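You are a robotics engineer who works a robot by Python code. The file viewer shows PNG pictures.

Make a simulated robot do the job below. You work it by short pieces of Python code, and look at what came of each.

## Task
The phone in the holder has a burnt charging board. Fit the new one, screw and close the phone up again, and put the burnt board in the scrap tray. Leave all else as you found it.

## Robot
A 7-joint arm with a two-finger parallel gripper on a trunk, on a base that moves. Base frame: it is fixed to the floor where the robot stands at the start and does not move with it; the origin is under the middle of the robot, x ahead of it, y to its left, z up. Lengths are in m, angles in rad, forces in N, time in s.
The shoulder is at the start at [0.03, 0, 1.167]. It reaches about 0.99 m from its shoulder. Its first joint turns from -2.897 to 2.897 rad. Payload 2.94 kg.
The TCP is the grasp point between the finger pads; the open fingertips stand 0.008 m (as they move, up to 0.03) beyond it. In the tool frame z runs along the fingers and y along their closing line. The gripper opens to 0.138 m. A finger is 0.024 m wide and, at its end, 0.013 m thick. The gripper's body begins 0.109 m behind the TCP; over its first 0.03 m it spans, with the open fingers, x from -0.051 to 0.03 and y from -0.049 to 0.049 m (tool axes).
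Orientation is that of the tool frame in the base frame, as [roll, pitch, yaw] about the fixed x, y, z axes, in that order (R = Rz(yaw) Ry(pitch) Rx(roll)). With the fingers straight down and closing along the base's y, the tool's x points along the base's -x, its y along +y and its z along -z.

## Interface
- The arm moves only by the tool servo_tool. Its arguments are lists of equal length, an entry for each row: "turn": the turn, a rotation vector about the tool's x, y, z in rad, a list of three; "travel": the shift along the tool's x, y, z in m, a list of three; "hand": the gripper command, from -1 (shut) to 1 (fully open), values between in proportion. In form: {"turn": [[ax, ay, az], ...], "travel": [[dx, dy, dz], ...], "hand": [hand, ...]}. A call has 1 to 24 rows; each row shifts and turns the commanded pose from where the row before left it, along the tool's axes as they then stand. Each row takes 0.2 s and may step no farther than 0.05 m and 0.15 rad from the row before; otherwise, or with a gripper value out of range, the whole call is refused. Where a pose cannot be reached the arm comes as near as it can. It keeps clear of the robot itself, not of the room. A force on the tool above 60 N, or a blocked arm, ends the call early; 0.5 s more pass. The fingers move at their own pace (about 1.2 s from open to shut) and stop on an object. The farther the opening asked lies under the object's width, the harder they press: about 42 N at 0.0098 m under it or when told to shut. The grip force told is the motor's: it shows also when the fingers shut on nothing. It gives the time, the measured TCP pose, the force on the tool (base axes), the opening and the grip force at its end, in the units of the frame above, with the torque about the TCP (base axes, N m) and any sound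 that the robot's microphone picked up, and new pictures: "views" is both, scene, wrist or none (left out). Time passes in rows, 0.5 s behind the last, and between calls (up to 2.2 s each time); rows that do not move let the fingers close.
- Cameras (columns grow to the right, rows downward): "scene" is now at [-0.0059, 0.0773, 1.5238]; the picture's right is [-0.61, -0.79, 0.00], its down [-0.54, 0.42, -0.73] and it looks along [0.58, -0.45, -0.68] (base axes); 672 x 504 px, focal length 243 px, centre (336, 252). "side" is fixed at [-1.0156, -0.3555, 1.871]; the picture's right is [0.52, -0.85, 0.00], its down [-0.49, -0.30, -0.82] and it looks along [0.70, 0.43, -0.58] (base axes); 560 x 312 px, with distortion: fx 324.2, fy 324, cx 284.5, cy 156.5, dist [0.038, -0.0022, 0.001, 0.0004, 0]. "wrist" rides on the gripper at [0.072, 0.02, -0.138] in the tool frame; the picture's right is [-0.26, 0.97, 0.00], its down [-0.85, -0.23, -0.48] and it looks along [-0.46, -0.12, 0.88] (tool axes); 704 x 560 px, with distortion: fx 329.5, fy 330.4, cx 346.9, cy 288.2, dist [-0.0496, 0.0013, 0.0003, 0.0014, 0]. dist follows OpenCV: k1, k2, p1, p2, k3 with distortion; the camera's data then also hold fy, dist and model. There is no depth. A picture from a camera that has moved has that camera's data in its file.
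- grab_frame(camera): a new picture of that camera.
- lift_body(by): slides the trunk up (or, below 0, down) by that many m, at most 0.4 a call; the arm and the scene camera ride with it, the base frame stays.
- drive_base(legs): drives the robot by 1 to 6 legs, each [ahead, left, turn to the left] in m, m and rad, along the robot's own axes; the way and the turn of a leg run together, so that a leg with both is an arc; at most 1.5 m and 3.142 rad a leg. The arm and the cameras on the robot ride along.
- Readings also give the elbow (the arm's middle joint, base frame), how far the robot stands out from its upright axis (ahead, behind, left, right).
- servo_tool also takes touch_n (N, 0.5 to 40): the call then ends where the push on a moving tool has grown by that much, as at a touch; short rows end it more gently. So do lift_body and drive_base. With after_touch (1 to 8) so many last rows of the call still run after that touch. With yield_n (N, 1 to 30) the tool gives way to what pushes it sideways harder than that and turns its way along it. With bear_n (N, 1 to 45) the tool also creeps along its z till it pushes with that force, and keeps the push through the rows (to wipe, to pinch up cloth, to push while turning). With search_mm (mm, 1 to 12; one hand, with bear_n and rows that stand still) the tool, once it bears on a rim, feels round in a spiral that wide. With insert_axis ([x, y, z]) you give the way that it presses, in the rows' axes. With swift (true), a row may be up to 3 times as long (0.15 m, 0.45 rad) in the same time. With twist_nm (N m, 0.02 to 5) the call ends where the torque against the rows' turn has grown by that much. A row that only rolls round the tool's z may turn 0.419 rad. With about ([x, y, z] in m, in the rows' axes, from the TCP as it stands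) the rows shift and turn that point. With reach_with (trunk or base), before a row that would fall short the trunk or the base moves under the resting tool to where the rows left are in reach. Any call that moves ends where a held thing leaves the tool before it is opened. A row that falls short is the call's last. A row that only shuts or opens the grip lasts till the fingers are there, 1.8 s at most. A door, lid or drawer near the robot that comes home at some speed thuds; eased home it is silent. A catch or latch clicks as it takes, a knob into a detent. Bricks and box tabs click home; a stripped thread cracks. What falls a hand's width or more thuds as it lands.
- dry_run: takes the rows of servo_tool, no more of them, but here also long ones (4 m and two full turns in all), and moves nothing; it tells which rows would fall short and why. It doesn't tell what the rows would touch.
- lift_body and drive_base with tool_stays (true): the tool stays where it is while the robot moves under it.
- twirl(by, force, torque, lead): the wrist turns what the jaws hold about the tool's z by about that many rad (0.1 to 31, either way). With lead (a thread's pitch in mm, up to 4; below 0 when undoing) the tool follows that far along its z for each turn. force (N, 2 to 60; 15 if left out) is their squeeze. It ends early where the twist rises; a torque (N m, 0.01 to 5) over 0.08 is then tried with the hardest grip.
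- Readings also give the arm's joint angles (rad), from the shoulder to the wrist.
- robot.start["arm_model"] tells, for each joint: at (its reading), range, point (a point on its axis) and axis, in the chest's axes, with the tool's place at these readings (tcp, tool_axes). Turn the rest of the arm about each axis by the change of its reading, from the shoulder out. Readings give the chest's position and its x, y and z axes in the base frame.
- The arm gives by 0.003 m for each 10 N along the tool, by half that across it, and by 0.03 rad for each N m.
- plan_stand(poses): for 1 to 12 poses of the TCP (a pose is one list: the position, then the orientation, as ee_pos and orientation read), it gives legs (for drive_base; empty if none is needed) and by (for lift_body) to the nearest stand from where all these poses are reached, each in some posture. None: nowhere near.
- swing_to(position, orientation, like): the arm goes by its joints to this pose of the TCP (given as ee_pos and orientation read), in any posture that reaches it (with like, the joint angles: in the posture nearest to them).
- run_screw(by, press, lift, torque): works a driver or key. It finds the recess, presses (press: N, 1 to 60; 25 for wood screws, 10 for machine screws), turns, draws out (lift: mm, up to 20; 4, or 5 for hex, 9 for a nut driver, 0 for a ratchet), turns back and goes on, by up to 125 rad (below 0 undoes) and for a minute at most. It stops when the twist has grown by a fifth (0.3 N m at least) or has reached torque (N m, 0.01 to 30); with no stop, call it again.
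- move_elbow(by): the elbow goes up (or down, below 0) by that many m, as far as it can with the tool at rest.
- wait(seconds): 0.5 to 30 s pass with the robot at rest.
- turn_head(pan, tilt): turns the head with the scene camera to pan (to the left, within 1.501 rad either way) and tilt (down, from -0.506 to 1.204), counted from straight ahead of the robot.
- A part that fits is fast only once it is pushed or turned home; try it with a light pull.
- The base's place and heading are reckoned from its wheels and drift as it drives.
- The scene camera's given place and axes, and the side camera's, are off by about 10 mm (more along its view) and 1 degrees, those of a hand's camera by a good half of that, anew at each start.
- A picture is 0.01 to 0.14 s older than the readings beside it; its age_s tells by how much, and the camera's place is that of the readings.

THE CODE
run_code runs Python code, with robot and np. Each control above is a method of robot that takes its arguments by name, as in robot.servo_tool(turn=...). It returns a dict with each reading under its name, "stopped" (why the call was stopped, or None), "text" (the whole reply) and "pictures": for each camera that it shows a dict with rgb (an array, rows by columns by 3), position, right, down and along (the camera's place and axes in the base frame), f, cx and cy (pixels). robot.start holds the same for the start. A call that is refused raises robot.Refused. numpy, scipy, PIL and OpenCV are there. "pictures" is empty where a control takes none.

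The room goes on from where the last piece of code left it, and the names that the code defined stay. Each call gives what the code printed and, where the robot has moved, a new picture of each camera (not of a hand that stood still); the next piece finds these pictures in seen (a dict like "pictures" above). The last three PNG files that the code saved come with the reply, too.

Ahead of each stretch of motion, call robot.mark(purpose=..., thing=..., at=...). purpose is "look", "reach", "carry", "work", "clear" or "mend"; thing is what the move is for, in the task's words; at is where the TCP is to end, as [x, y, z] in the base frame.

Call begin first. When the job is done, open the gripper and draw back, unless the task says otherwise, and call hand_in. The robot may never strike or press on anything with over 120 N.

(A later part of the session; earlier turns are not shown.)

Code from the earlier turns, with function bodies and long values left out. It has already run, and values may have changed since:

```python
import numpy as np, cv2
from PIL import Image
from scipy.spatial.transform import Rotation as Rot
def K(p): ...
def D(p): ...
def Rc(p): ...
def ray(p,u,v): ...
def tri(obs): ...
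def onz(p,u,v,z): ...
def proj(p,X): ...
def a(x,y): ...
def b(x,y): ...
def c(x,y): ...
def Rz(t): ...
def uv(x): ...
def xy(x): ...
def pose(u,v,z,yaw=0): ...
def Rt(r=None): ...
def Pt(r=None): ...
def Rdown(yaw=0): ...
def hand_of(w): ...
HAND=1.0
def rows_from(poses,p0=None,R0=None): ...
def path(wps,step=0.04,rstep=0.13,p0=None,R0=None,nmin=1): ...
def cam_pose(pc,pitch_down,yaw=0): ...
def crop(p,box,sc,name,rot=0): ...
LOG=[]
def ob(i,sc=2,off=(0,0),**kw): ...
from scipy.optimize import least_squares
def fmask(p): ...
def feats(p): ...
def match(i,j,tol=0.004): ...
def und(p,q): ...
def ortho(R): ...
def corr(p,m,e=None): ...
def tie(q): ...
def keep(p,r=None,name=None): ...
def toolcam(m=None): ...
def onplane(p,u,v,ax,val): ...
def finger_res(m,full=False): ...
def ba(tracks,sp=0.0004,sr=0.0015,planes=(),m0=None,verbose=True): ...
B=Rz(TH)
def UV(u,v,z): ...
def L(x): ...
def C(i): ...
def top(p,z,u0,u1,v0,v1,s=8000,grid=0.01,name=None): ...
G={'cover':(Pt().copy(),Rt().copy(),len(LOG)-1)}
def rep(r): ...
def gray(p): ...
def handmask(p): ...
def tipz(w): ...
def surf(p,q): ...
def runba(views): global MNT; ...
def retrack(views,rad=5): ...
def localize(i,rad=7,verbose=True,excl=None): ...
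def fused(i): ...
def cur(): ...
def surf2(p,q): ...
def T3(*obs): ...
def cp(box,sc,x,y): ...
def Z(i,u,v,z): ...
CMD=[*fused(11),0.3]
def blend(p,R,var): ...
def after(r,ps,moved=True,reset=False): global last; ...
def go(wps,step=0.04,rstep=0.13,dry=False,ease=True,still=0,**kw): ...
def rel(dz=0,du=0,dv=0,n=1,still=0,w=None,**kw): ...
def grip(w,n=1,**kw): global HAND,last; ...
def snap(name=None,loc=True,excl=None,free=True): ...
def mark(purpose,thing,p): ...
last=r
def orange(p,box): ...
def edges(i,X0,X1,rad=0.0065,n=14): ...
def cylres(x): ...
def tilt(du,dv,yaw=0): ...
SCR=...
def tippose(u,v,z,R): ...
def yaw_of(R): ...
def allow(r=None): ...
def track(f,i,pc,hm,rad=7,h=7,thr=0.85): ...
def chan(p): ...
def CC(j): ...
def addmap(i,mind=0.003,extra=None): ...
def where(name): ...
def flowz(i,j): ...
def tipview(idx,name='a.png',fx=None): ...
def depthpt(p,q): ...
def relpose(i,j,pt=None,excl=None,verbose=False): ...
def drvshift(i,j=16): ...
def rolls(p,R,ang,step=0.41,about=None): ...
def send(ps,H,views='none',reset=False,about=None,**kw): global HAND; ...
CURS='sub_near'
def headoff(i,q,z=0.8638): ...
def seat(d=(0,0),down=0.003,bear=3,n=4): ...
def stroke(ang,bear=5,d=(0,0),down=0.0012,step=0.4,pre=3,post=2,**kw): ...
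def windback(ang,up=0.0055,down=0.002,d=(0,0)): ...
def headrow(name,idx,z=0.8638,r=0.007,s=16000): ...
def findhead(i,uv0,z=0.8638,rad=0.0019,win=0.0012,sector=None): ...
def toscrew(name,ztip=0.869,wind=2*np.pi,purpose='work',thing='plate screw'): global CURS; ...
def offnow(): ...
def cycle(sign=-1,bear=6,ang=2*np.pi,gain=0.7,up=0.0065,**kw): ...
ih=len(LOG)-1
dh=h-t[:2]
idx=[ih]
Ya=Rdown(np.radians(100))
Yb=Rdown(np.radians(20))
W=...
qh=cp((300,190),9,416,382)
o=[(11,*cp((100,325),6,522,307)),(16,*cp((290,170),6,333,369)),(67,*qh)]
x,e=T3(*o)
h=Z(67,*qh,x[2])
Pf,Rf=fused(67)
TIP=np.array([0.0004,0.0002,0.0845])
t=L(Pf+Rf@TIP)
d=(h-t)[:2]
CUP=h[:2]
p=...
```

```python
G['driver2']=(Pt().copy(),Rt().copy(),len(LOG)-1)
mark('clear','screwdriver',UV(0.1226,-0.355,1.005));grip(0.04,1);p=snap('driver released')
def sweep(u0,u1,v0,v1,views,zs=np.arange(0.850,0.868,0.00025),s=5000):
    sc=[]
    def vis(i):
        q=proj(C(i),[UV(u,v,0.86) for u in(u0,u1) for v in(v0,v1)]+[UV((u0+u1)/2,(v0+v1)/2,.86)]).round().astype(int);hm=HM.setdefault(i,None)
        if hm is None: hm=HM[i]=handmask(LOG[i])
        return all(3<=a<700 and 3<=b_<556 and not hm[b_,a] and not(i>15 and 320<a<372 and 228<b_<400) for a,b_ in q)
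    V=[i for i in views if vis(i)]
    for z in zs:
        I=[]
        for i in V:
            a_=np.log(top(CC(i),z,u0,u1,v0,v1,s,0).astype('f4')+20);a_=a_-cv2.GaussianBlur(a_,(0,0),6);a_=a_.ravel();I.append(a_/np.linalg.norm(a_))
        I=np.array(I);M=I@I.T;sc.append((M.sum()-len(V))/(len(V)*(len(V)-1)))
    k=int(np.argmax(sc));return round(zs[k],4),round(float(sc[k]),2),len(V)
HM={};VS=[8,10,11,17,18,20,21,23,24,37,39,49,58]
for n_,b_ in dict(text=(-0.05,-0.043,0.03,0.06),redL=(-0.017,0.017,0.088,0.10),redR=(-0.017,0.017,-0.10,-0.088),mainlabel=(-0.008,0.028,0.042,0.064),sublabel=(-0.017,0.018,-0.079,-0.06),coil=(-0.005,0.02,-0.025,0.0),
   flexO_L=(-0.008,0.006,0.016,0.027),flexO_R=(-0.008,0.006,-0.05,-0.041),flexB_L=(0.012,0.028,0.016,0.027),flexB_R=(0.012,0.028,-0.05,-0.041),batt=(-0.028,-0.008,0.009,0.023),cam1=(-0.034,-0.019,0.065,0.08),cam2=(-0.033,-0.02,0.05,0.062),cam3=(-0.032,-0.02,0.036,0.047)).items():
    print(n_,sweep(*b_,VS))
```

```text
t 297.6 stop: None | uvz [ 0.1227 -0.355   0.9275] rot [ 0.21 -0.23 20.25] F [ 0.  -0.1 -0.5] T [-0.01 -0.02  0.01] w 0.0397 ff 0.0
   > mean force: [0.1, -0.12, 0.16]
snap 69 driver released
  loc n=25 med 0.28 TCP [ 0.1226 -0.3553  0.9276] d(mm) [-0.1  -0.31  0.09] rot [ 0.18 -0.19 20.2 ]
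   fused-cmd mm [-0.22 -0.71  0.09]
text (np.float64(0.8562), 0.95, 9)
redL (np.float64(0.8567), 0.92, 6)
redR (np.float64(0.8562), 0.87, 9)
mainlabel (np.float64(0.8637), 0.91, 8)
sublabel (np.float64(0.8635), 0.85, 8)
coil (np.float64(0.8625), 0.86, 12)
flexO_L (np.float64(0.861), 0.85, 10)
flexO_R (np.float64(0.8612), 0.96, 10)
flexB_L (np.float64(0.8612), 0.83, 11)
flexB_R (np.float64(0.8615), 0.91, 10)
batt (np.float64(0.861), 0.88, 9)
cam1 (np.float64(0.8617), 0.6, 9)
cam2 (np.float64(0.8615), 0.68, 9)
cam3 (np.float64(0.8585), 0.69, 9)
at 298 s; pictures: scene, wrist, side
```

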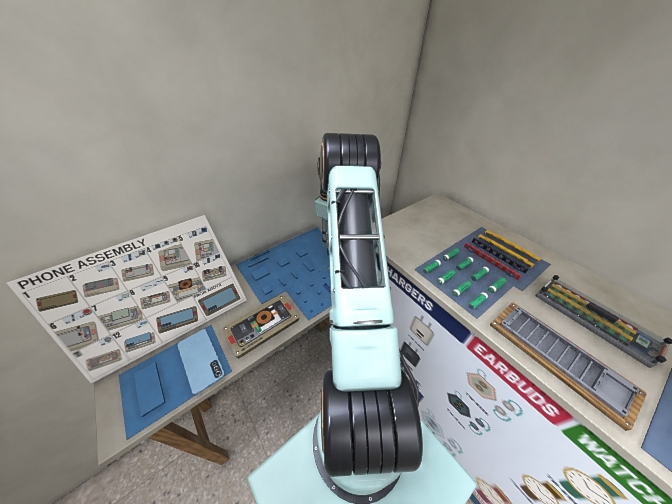

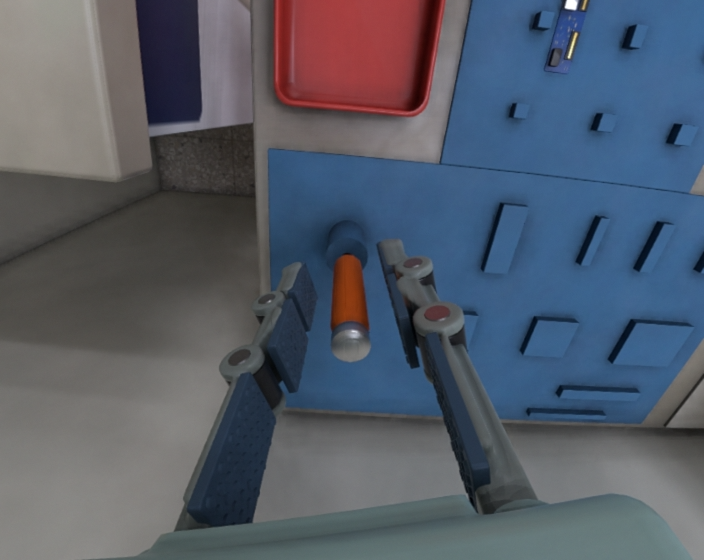

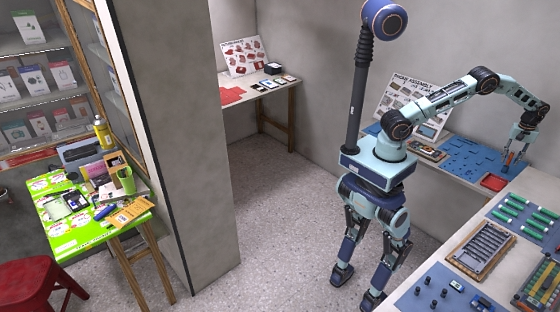

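```python
tc=toolcam()
PV=[(.138,cp((0,0),2,1297,632)),(.1199,cp((0,0),2,1186,612)),(.0998,cp((0,0),2,1090,604)),(.0799,cp((0,0),2,1007,607)),(.0597,cp((0,0),2,937,615)),(.0497,cp((0,0),2,903,620)),(.0405,cp((200,150),4,955,653)),(.0334,cp((250,190),5,889,628)),(.0163,cp((290,170),6,657,925))]
f=lambda x:np.array([onplane(tc,*q,0,x[0])[1]-w/2-x[1] for w,q in PV])*1000
so=least_squares(f,[0.014,0.015],x_scale=1e-3);print(so.x,so.fun.round(2))
zz=np.array([onplane(tc,*q,0,so.x[0])[2] for w,q in PV]);ww=np.array([w for w,q in PV]);print(((zz-zz[2])*1000).round(2))
cf=least_squares(lambda x:(x[0]+np.sqrt(x[1]**2-(ww/2-x[2])**2)-zz)*1000,[-0.1,0.08,0.01],x_scale=1e-3);print(cf.x,cf.fun.round(2))
TZ0=0.0209
def tipz(w): 
    g=lambda w:np.sqrt(cf.x[1]**2-(w/2-cf.x[2])**2);return TZ0+g(w)-g(0.0998)
print([(w,round(tipz(w),4)) for w in(0,.01,.02,.03,.052,.058,.071,.078,.138)])
for i in(10,17,20,37,49): pass
Image.fromarray(np.vstack([top(C(i),0.8635,-0.042,0.042,-0.088,0.088,8000,0.01) for i in(10,37)])).save('a.png')
```

```text
[0.0133 0.0144] [-0.4   0.13  0.45 -0.13 -0.05 -0.19  0.29  0.35 -0.44]
[-15.06  -6.51   0.     3.83   5.85   6.57   6.46   6.54   5.39]
[-0.1123  0.0636  0.0212] [ 0.05 -0.01 -0.2  -0.01  0.2  -0.03  0.17 -0.07 -0.11]
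[(0, np.float64(0.0241)), (0.01, np.float64(0.0256)), (0.02, np.float64(0.0267)), (0.03, np.float64(0.0274)), (0.052, np.float64(0.0276)), (0.058, np.float64(0.0273)), (0.071, np.float64(0.0261)), (0.078, np.float64(0.0252)), (0.138, np.float64(0.0061))]
at 298 s; pictures: a.png
```

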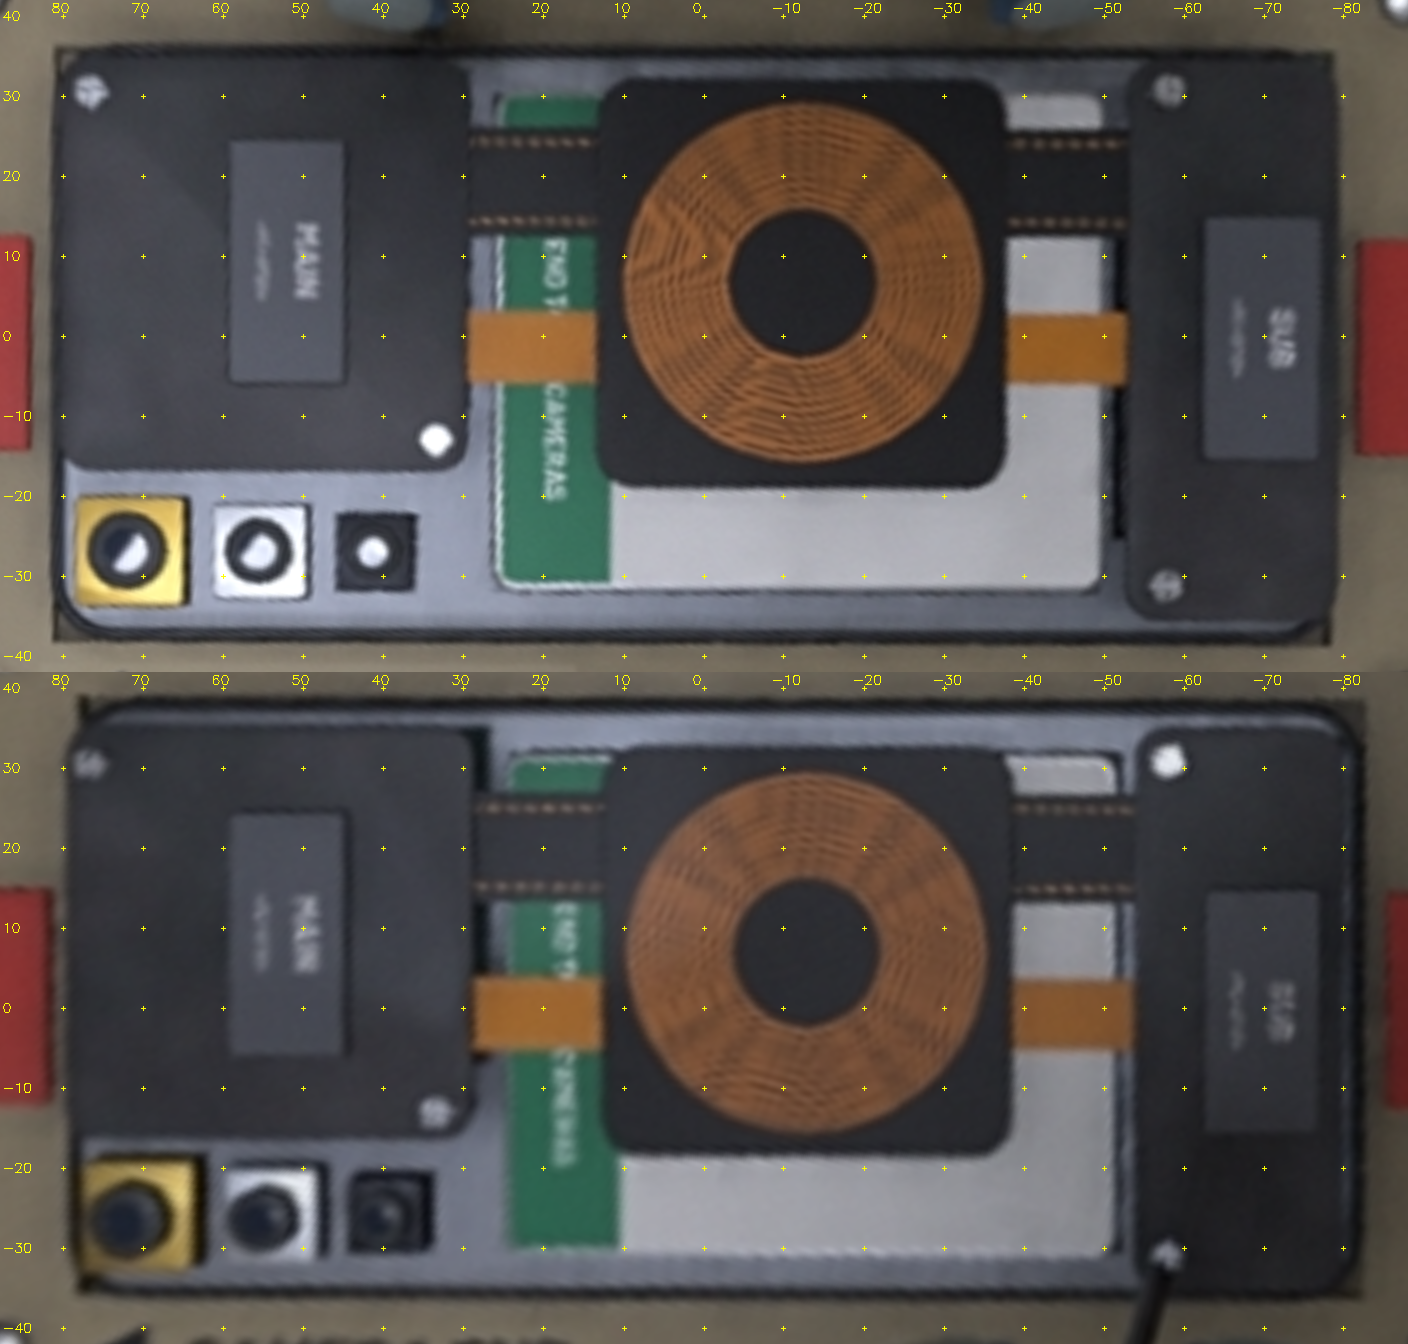

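```python
Y90=Rdown(np.radians(-90));Y0=Rdown(0)
def sync(i=-1,var=0.4):
    Pf,Rf=fused(i);CMD[:]=[Pf.copy(),Rf.copy(),var]
sync()
SUBP=np.array([-0.0002,-0.0665]);MAINP=np.array([0.009,0.0548]);COIL=np.array([0.0068,-0.0125])
go([(UV(0.1226,-0.355,1.008),CMD[1],None,0.03)],ease=False) if False else None
W=[(UV(0.1226,-0.355,1.008),CMD[1],None,0.03),(UV(0.07,-0.25,0.99),Rdown(np.radians(-20)),hand_of(0.06)),(UV(*SUBP,0.915),Y90,hand_of(0.081)),(UV(*SUBP,0.897),Y90,None,0.009)]
mark('reach','SUB plate',UV(*SUBP,0.888));go(W,rstep=0.145)
p=snap('over SUB');crop(p,(230,190,470,350),6,'a.png')
```

```text
t 301.8 stop: None | uvz [ 0.0003 -0.0659  0.8956] rot [ -0.03  -0.11 -90.  ] F [-0.  -0.2  0. ] T [ 0.03 -0.   -0.03] w 0.0807 ff 0.1
   meas-cmd mm [ 0.49  0.61 -1.4 ]
snap 70 over SUB
  loc n=44 med 0.17 TCP [ 0.0004 -0.0647  0.8971] d(mm) [0.07 1.2  1.52] rot [ -0.15  -0.28 -90.06]
   fused-cmd mm [0.35 1.55 0.72]
at 302 s; pictures: scene, wrist, side, a.png
```

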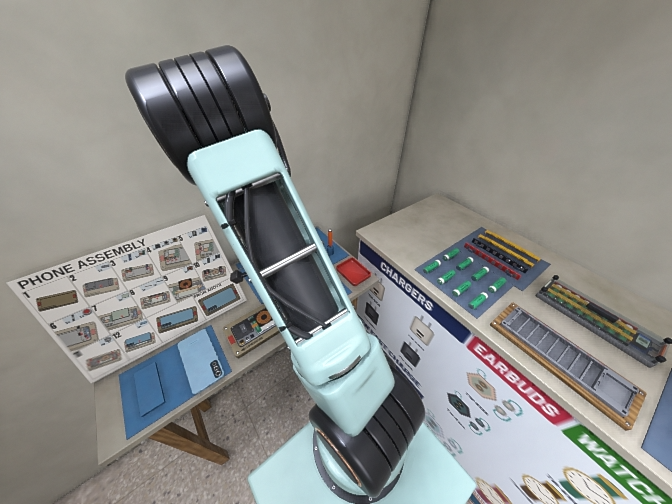

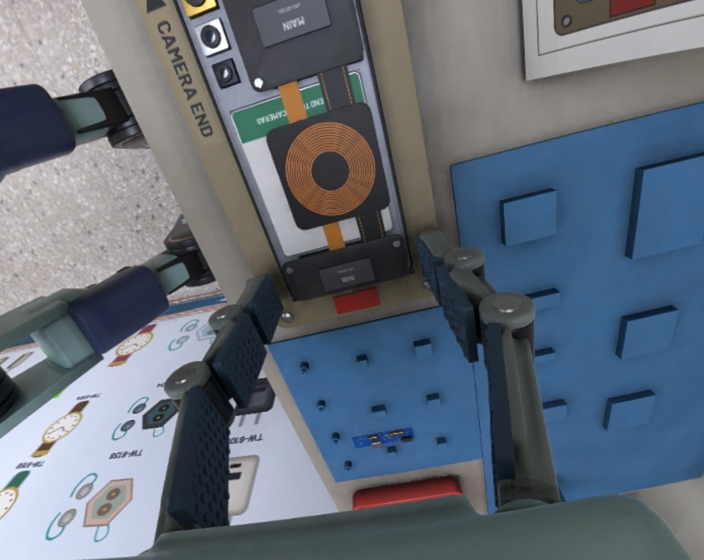

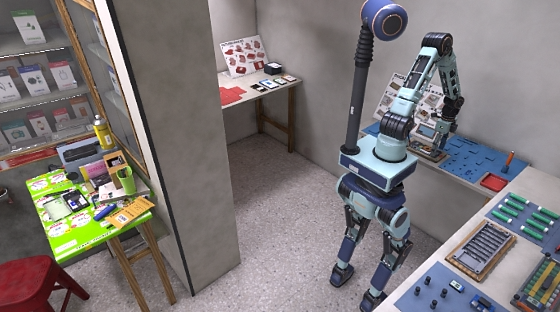

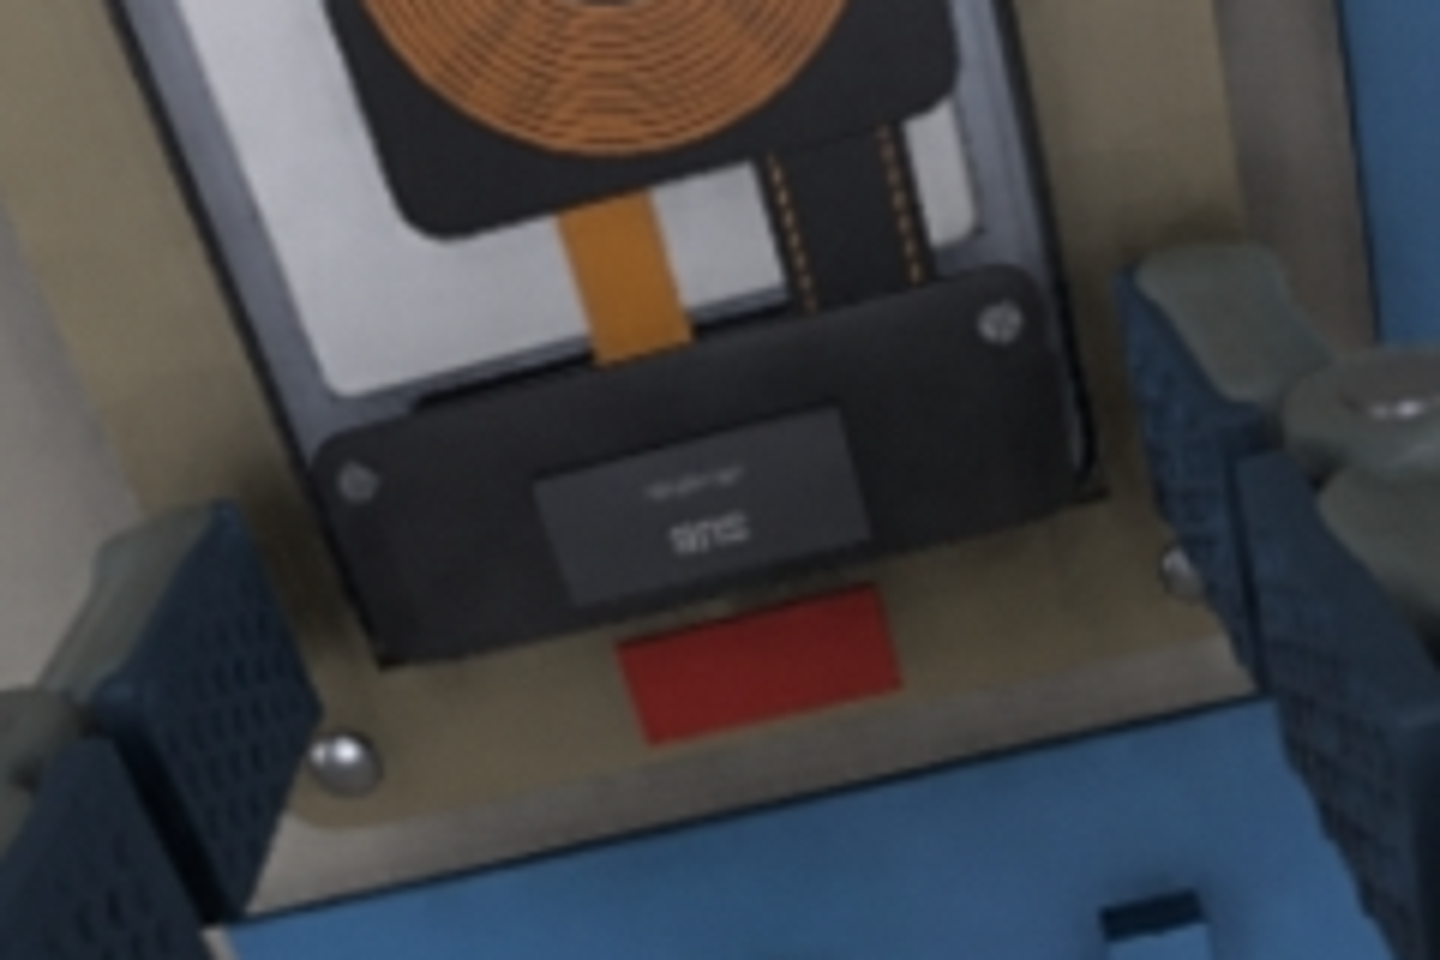

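```python
Image.fromarray(np.vstack([headrow('sub_far',[10,17,20,49,70]),headrow('sub_near',[10,17,20,49,70]),headrow('main_near',[10,17,20,49,70])])).save('b.png')
sync()
def descend(u,v,z,R=None,step=0.0015,w=None,first=0.003,**kw):
    """lateral correction in the first row, then straight down"""
    R=CMD[1] if R is None else R;z0=CMD[0][2];z1=max(z0-first,z);ps=[(UV(u,v,z1),R)];n=int(np.ceil((z1-z)/step-1e-9))
    ps+=[(UV(u,v,z1+(z-z1)*(k+1)/n),R) for k in range(n)]
    return send(ps,[HAND if w is None else hand_of(w)]*len(ps),**kw)
r=descend(*SUBP,0.877,Y90,touch_n=2.5,first=0.005)
p=snap('touch holder');print('tip reach',L(fused(-1)[0])[2]-0.8562,'model',tipz(last['width']))
```

```text
t 304.2 stop: stopped in row 9: the force on the tool changed by as much as was asked; the commanded pose now lies on the row's line, as far along as the tool got | uvz [ 0.0001 -0.0686  0.8831] rot [  0.03  -0.11 -90.  ] F [ 0.4 -0.1  1.2] T [0.01 0.02 0.02] w 0.0807 ff 0.0
snap 71 touch holder
  loc n=38 med 0.16 TCP [-0.0002 -0.0674  0.8829] d(mm) [-0.3   1.13 -0.24] rot [ -0.05  -0.21 -90.02]
   fused-cmd mm [-0.04 -0.95 -0.24]
tip reach 0.026655940539716205 model 0.024790999973389072
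at 304 s; pictures: scene, wrist, side, b.png
```

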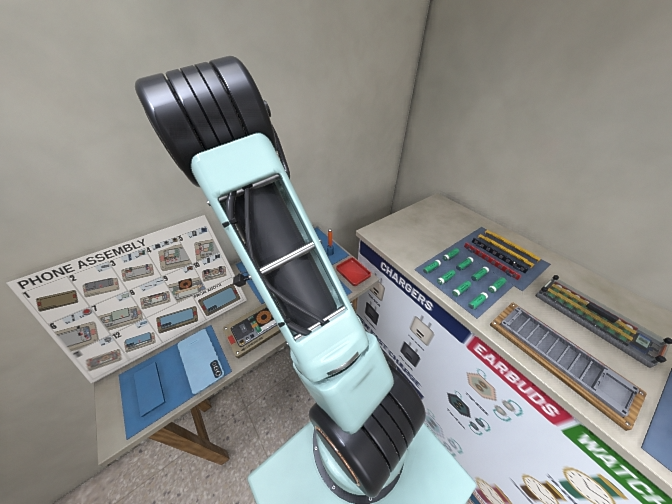

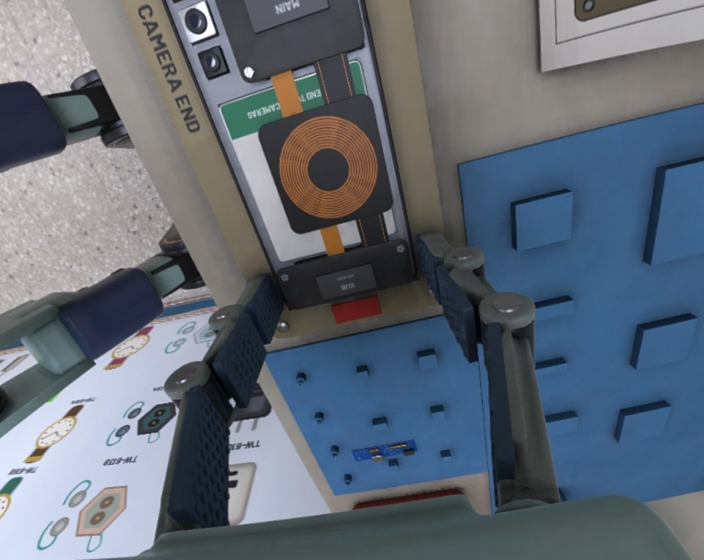

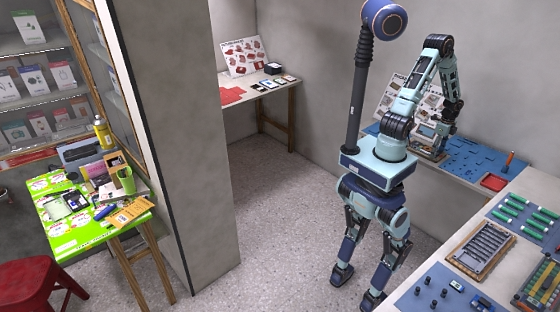

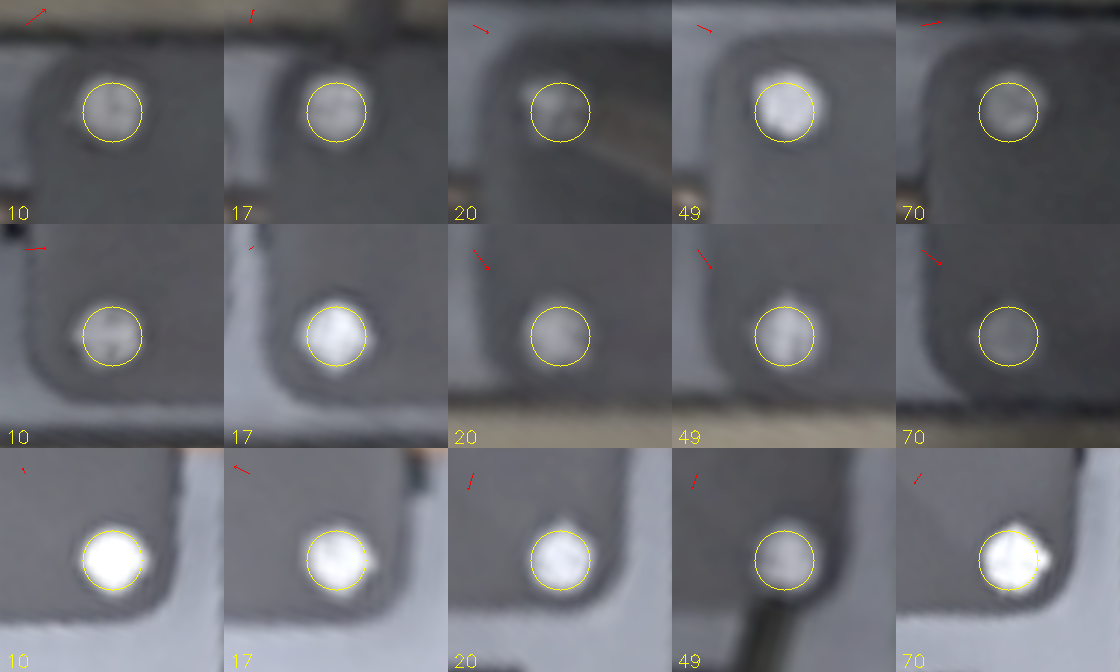

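```python
TZ0=0.0228
mark('reach','SUB plate',UV(*SUBP,0.8873))
r=rel(0.0048,dv=0.0005,n=2,w=0.076)
r=grip(0.0655,2);p=snap('SUB gripped');G['sub']=len(LOG)-1
crop(p,(230,190,470,350),6,'a.png')
```

```text
t 304.8 stop: None | uvz [-0.0012 -0.0681  0.8878] rot [  0.03  -0.11 -90.  ] F [-0.9 -0.2  0.7] T [0.01 0.   0.04] w 0.0752 ff 0.0
   meas-cmd mm [-1.02 -2.13 -0.1 ]
t 305.6 stop: None | uvz [-0.0009 -0.0678  0.8875] rot [  0.09  -0.11 -90.  ] F [ 1.9 -0.5  1.1] T [ 0.01 -0.05 -0.01] w 0.0707 ff 20.5
   > mean force: [0.22, -0.11, 0.18]
snap 72 SUB gripped
  loc n=39 med 0.18 TCP [-0.0004 -0.0669  0.8873] d(mm) [ 0.5  0.9 -0.2] rot [  0.07  -0.18 -89.99]
   fused-cmd mm [ 0.23 -0.02 -0.55]
at 306 s; pictures: scene, wrist, side, a.png
```

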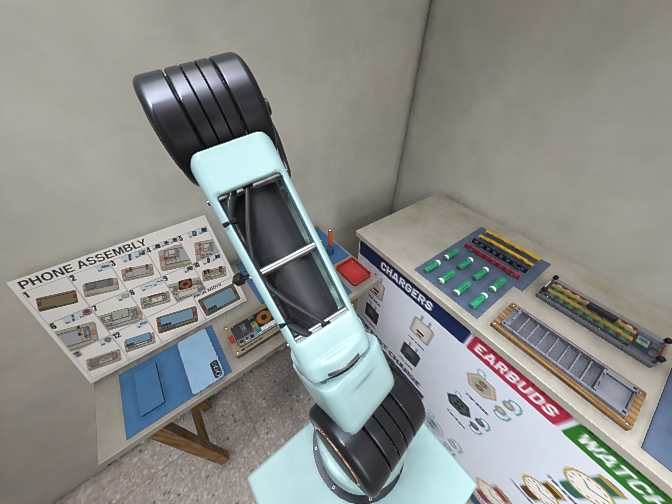

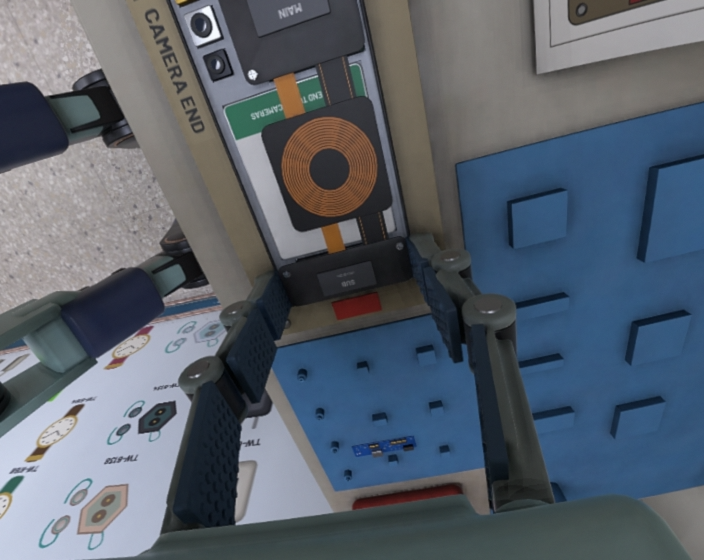

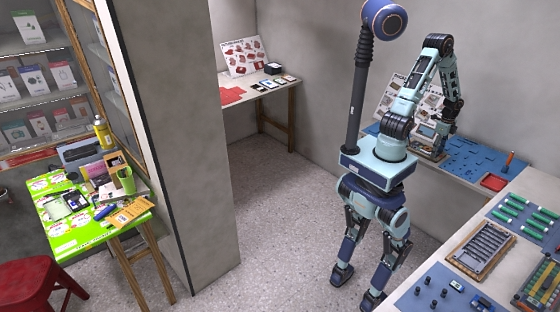

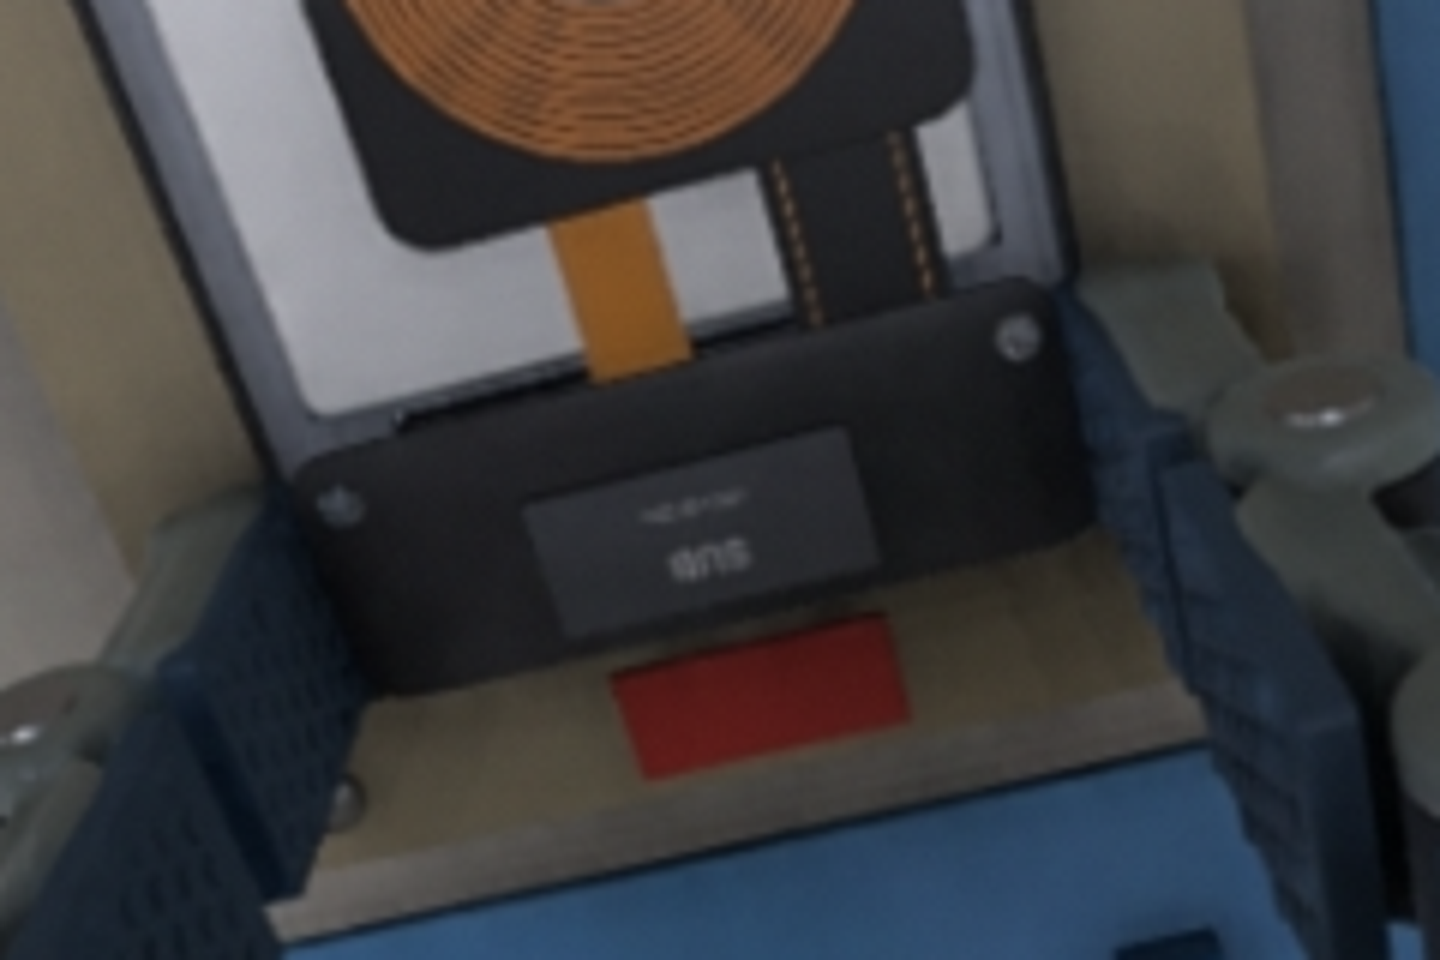

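```python
mark('work','SUB plate',UV(*SUBP,0.895))
r=rel(0.008,n=12,touch_n=6);p=snap('SUB lifted');crop(p,(230,190,470,350),6,'a.png')
```

```text
t 308.4 stop: None | uvz [-0.0012 -0.0672  0.8953] rot [ -0.03  -0.23 -90.  ] F [0.8 0.4 0.3] T [0. 0. 0.] w 0.0707 ff 19.8
   > heard: pop
   meas-cmd mm [-0.57 -0.28 -0.56]
snap 73 SUB lifted
  loc n=38 med 0.15 TCP [-0.0001 -0.0671  0.8957] d(mm) [1.12 0.04 0.43] rot [ -0.01  -0.24 -90.01]
   fused-cmd mm [ 0.74 -0.15  0.05]
at 308 s; pictures: scene, wrist, side, a.png
```

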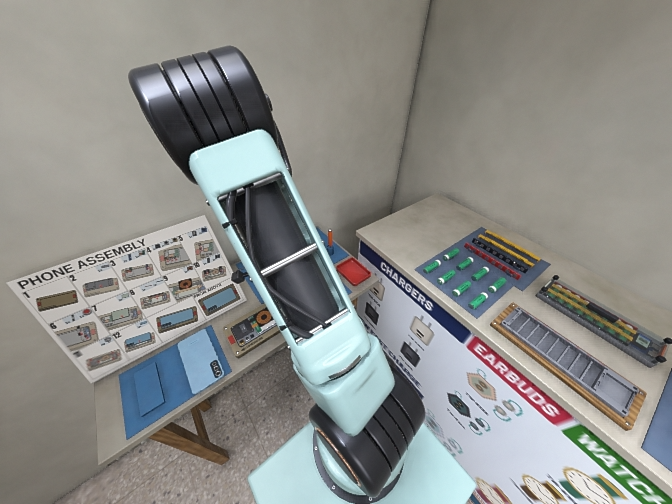

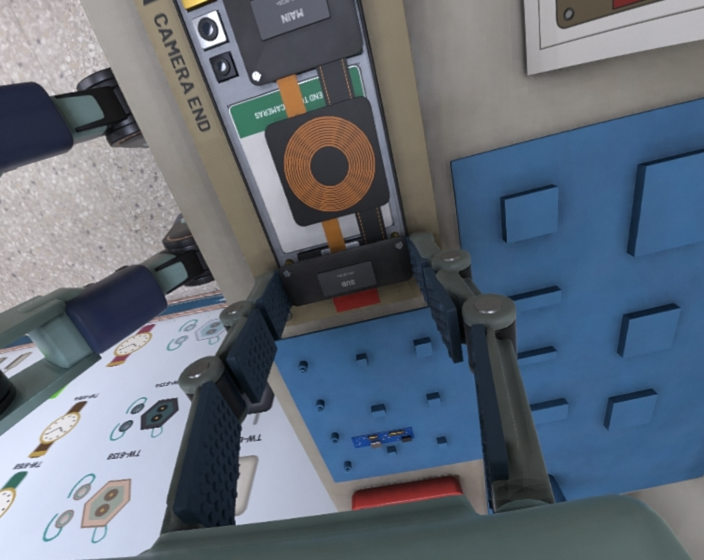

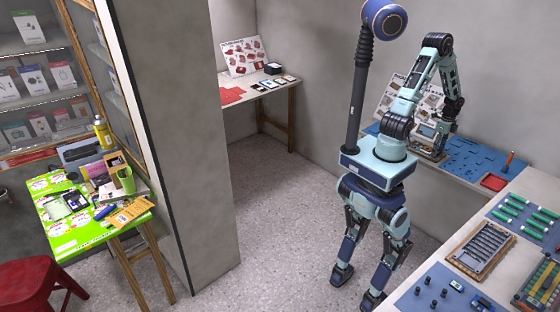

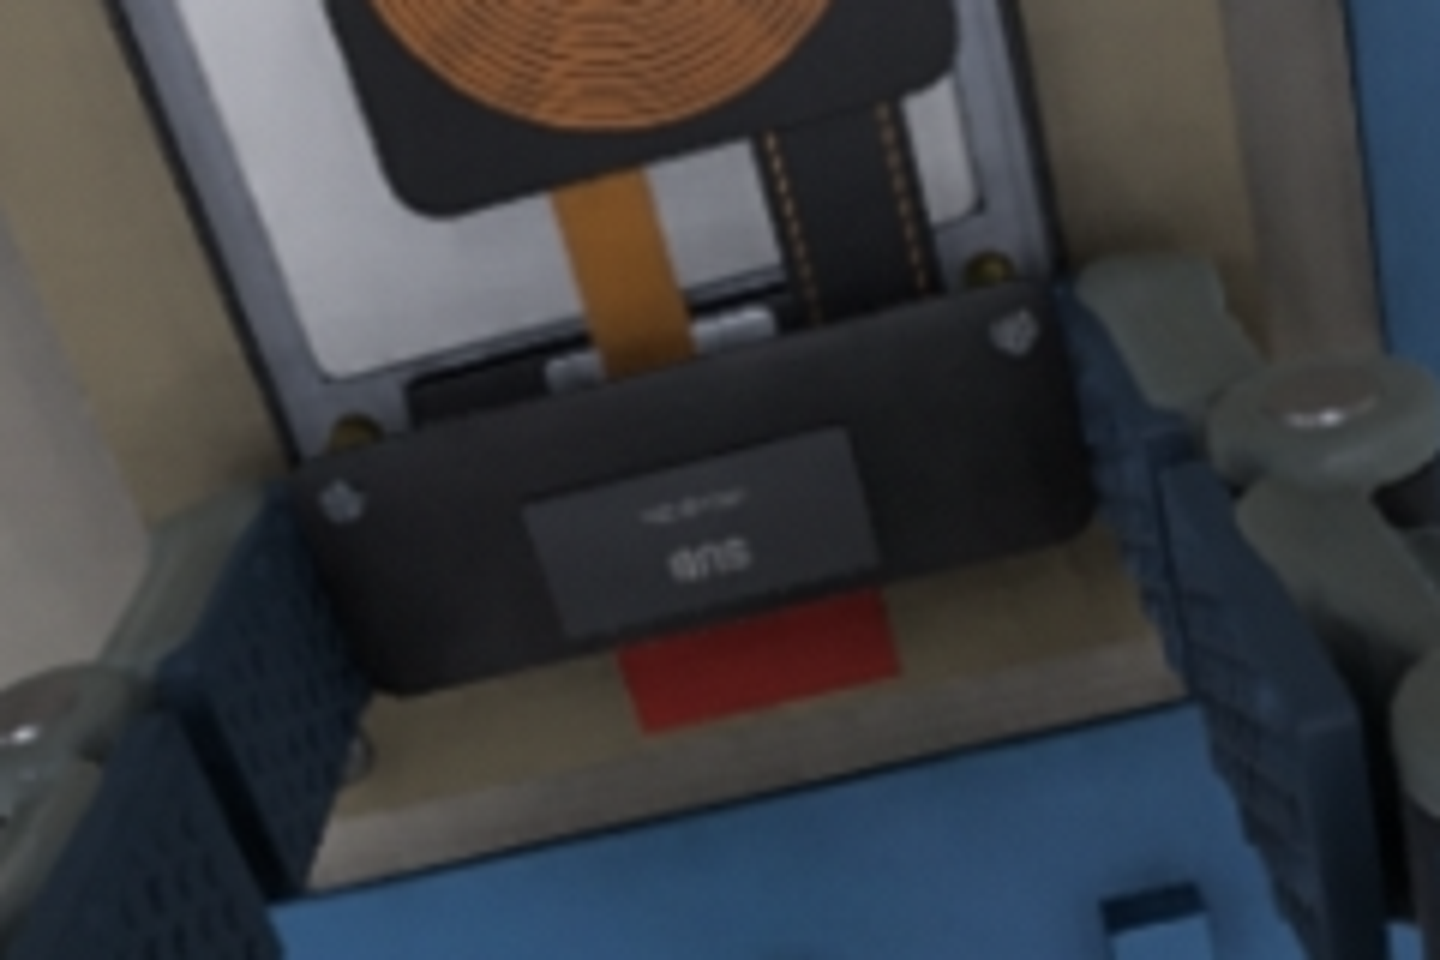

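```python
HM={}
print('ped z',sweep(0.085,0.142,-0.258,-0.23,[13,14,16,67,69,17,20],np.arange(0.84,0.856,0.0005),3000),sweep(0.09,0.13,-0.09,-0.05,[13,20,24,19,70,71,37,11],np.arange(0.84,0.856,0.0005),3000))
Image.fromarray(np.vstack([top(C(i),0.849,0.08,0.225,-0.30,-0.04,4800,0.01) for i in(67,20)])).save('a.png')
```

```text
ped z (np.float64(0.849), 0.97, 4) (np.float64(0.849), 0.62, 3)
at 308 s; pictures: a.png
```

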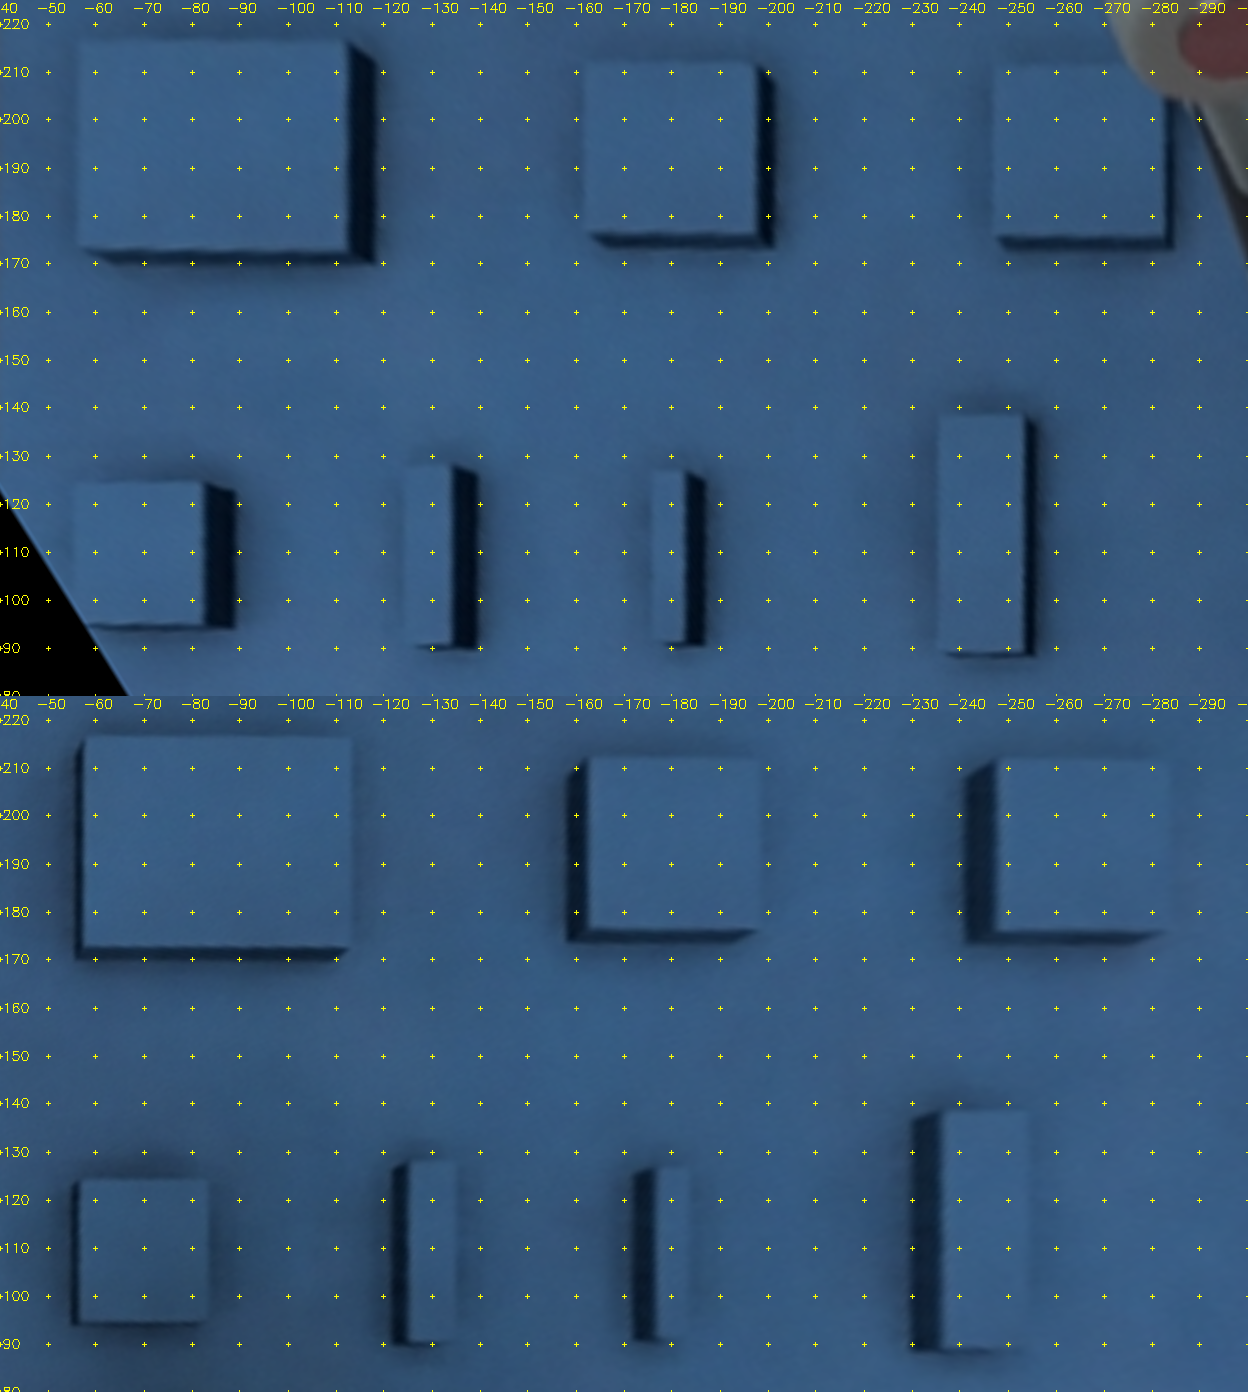

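```python
PED=dict(sub=(0.114,-0.245),spk=(0.109,-0.180),brd=(0.1093,-0.1297),mb=(0.1098,-0.0697),sq1=(0.1943,-0.180),sq2=(0.194,-0.265))
def partview(idx,name='a.png',box=(230,190,470,350),sc=3):
    Image.fromarray(np.hstack([cv2.resize(LOG[i]['rgb'][box[1]:box[3],box[0]:box[2]],None,fx=sc,fy=sc,interpolation=cv2.INTER_CUBIC) for i in idx])).save(name)
def carry_to(u,v,zt,R,thing,hi=0.905,hover=0.007,step=0.035):
    a_=L(CMD[0]);b_=np.array([u,v,zt+hover]);d=(b_-a_)[:2];n=np.linalg.norm(d);e=d/n
    rv=Rot.from_matrix(R@CMD[1].T).as_rotvec();Rm=lambda t:Rot.from_rotvec(rv*t).as_matrix()@CMD[1]
    W=[(UV(*(a_[:2]+e*0.008),hi),Rm(0.05)),(UV(*(b_[:2]-e*0.012),hi-0.003),Rm(0.97)),(UV(*b_),R,None,0.012)]
    mark('carry',thing,UV(u,v,zt));return go(W,step=step,rstep=0.145)
sync()
r=carry_to(*PED['sub'],0.8745,Y90,'SUB plate');p=snap('SUB over rest')
if not r['stopped']:
    r=descend(*PED['sub'],0.870,first=0.002,step=0.001,touch_n=2);p=snap('SUB on rest');G['sub_rest']=len(LOG)-1
partview([G['sub']+1,-1])
```

```text
t 310.7 stop: None | uvz [ 0.1121 -0.2458  0.8808] rot [  0.15   0.29 -89.88] F [ 0.1 -0.4 -0.1] T [-0.01 -0.02  0.  ] w 0.0707 ff 19.6
   meas-cmd mm [-1.91 -0.76 -0.7 ]
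snap 74 SUB over rest
  loc n=9 med 0.57 TCP [ 0.1124 -0.2458  0.8803] d(mm) [ 0.33 -0.02 -0.48] rot [  0.17   0.26 -89.86]
   fused-cmd mm [-0.83 -0.48 -0.91]
t 312.2 stop: stopped in row 5: the force on the tool changed by as much as was asked; the commanded pose now lies on the row's line, as far along as the tool got | uvz [ 0.1131 -0.2429  0.8761] rot [  0.15   0.29 -89.88] F [1.  0.6 1.1] T [ 0.01 -0.06 -0.03] w 0.0707 ff 20.4
snap 75 SUB on rest
  loc n=9 med 0.43 TCP [ 0.1132 -0.244   0.8757] d(mm) [ 0.07 -1.07 -0.38] rot [  0.17   0.21 -89.86]
   fused-cmd mm [-0.83  0.99 -0.38]
at 312 s; pictures: scene, wrist, side, a.png
```

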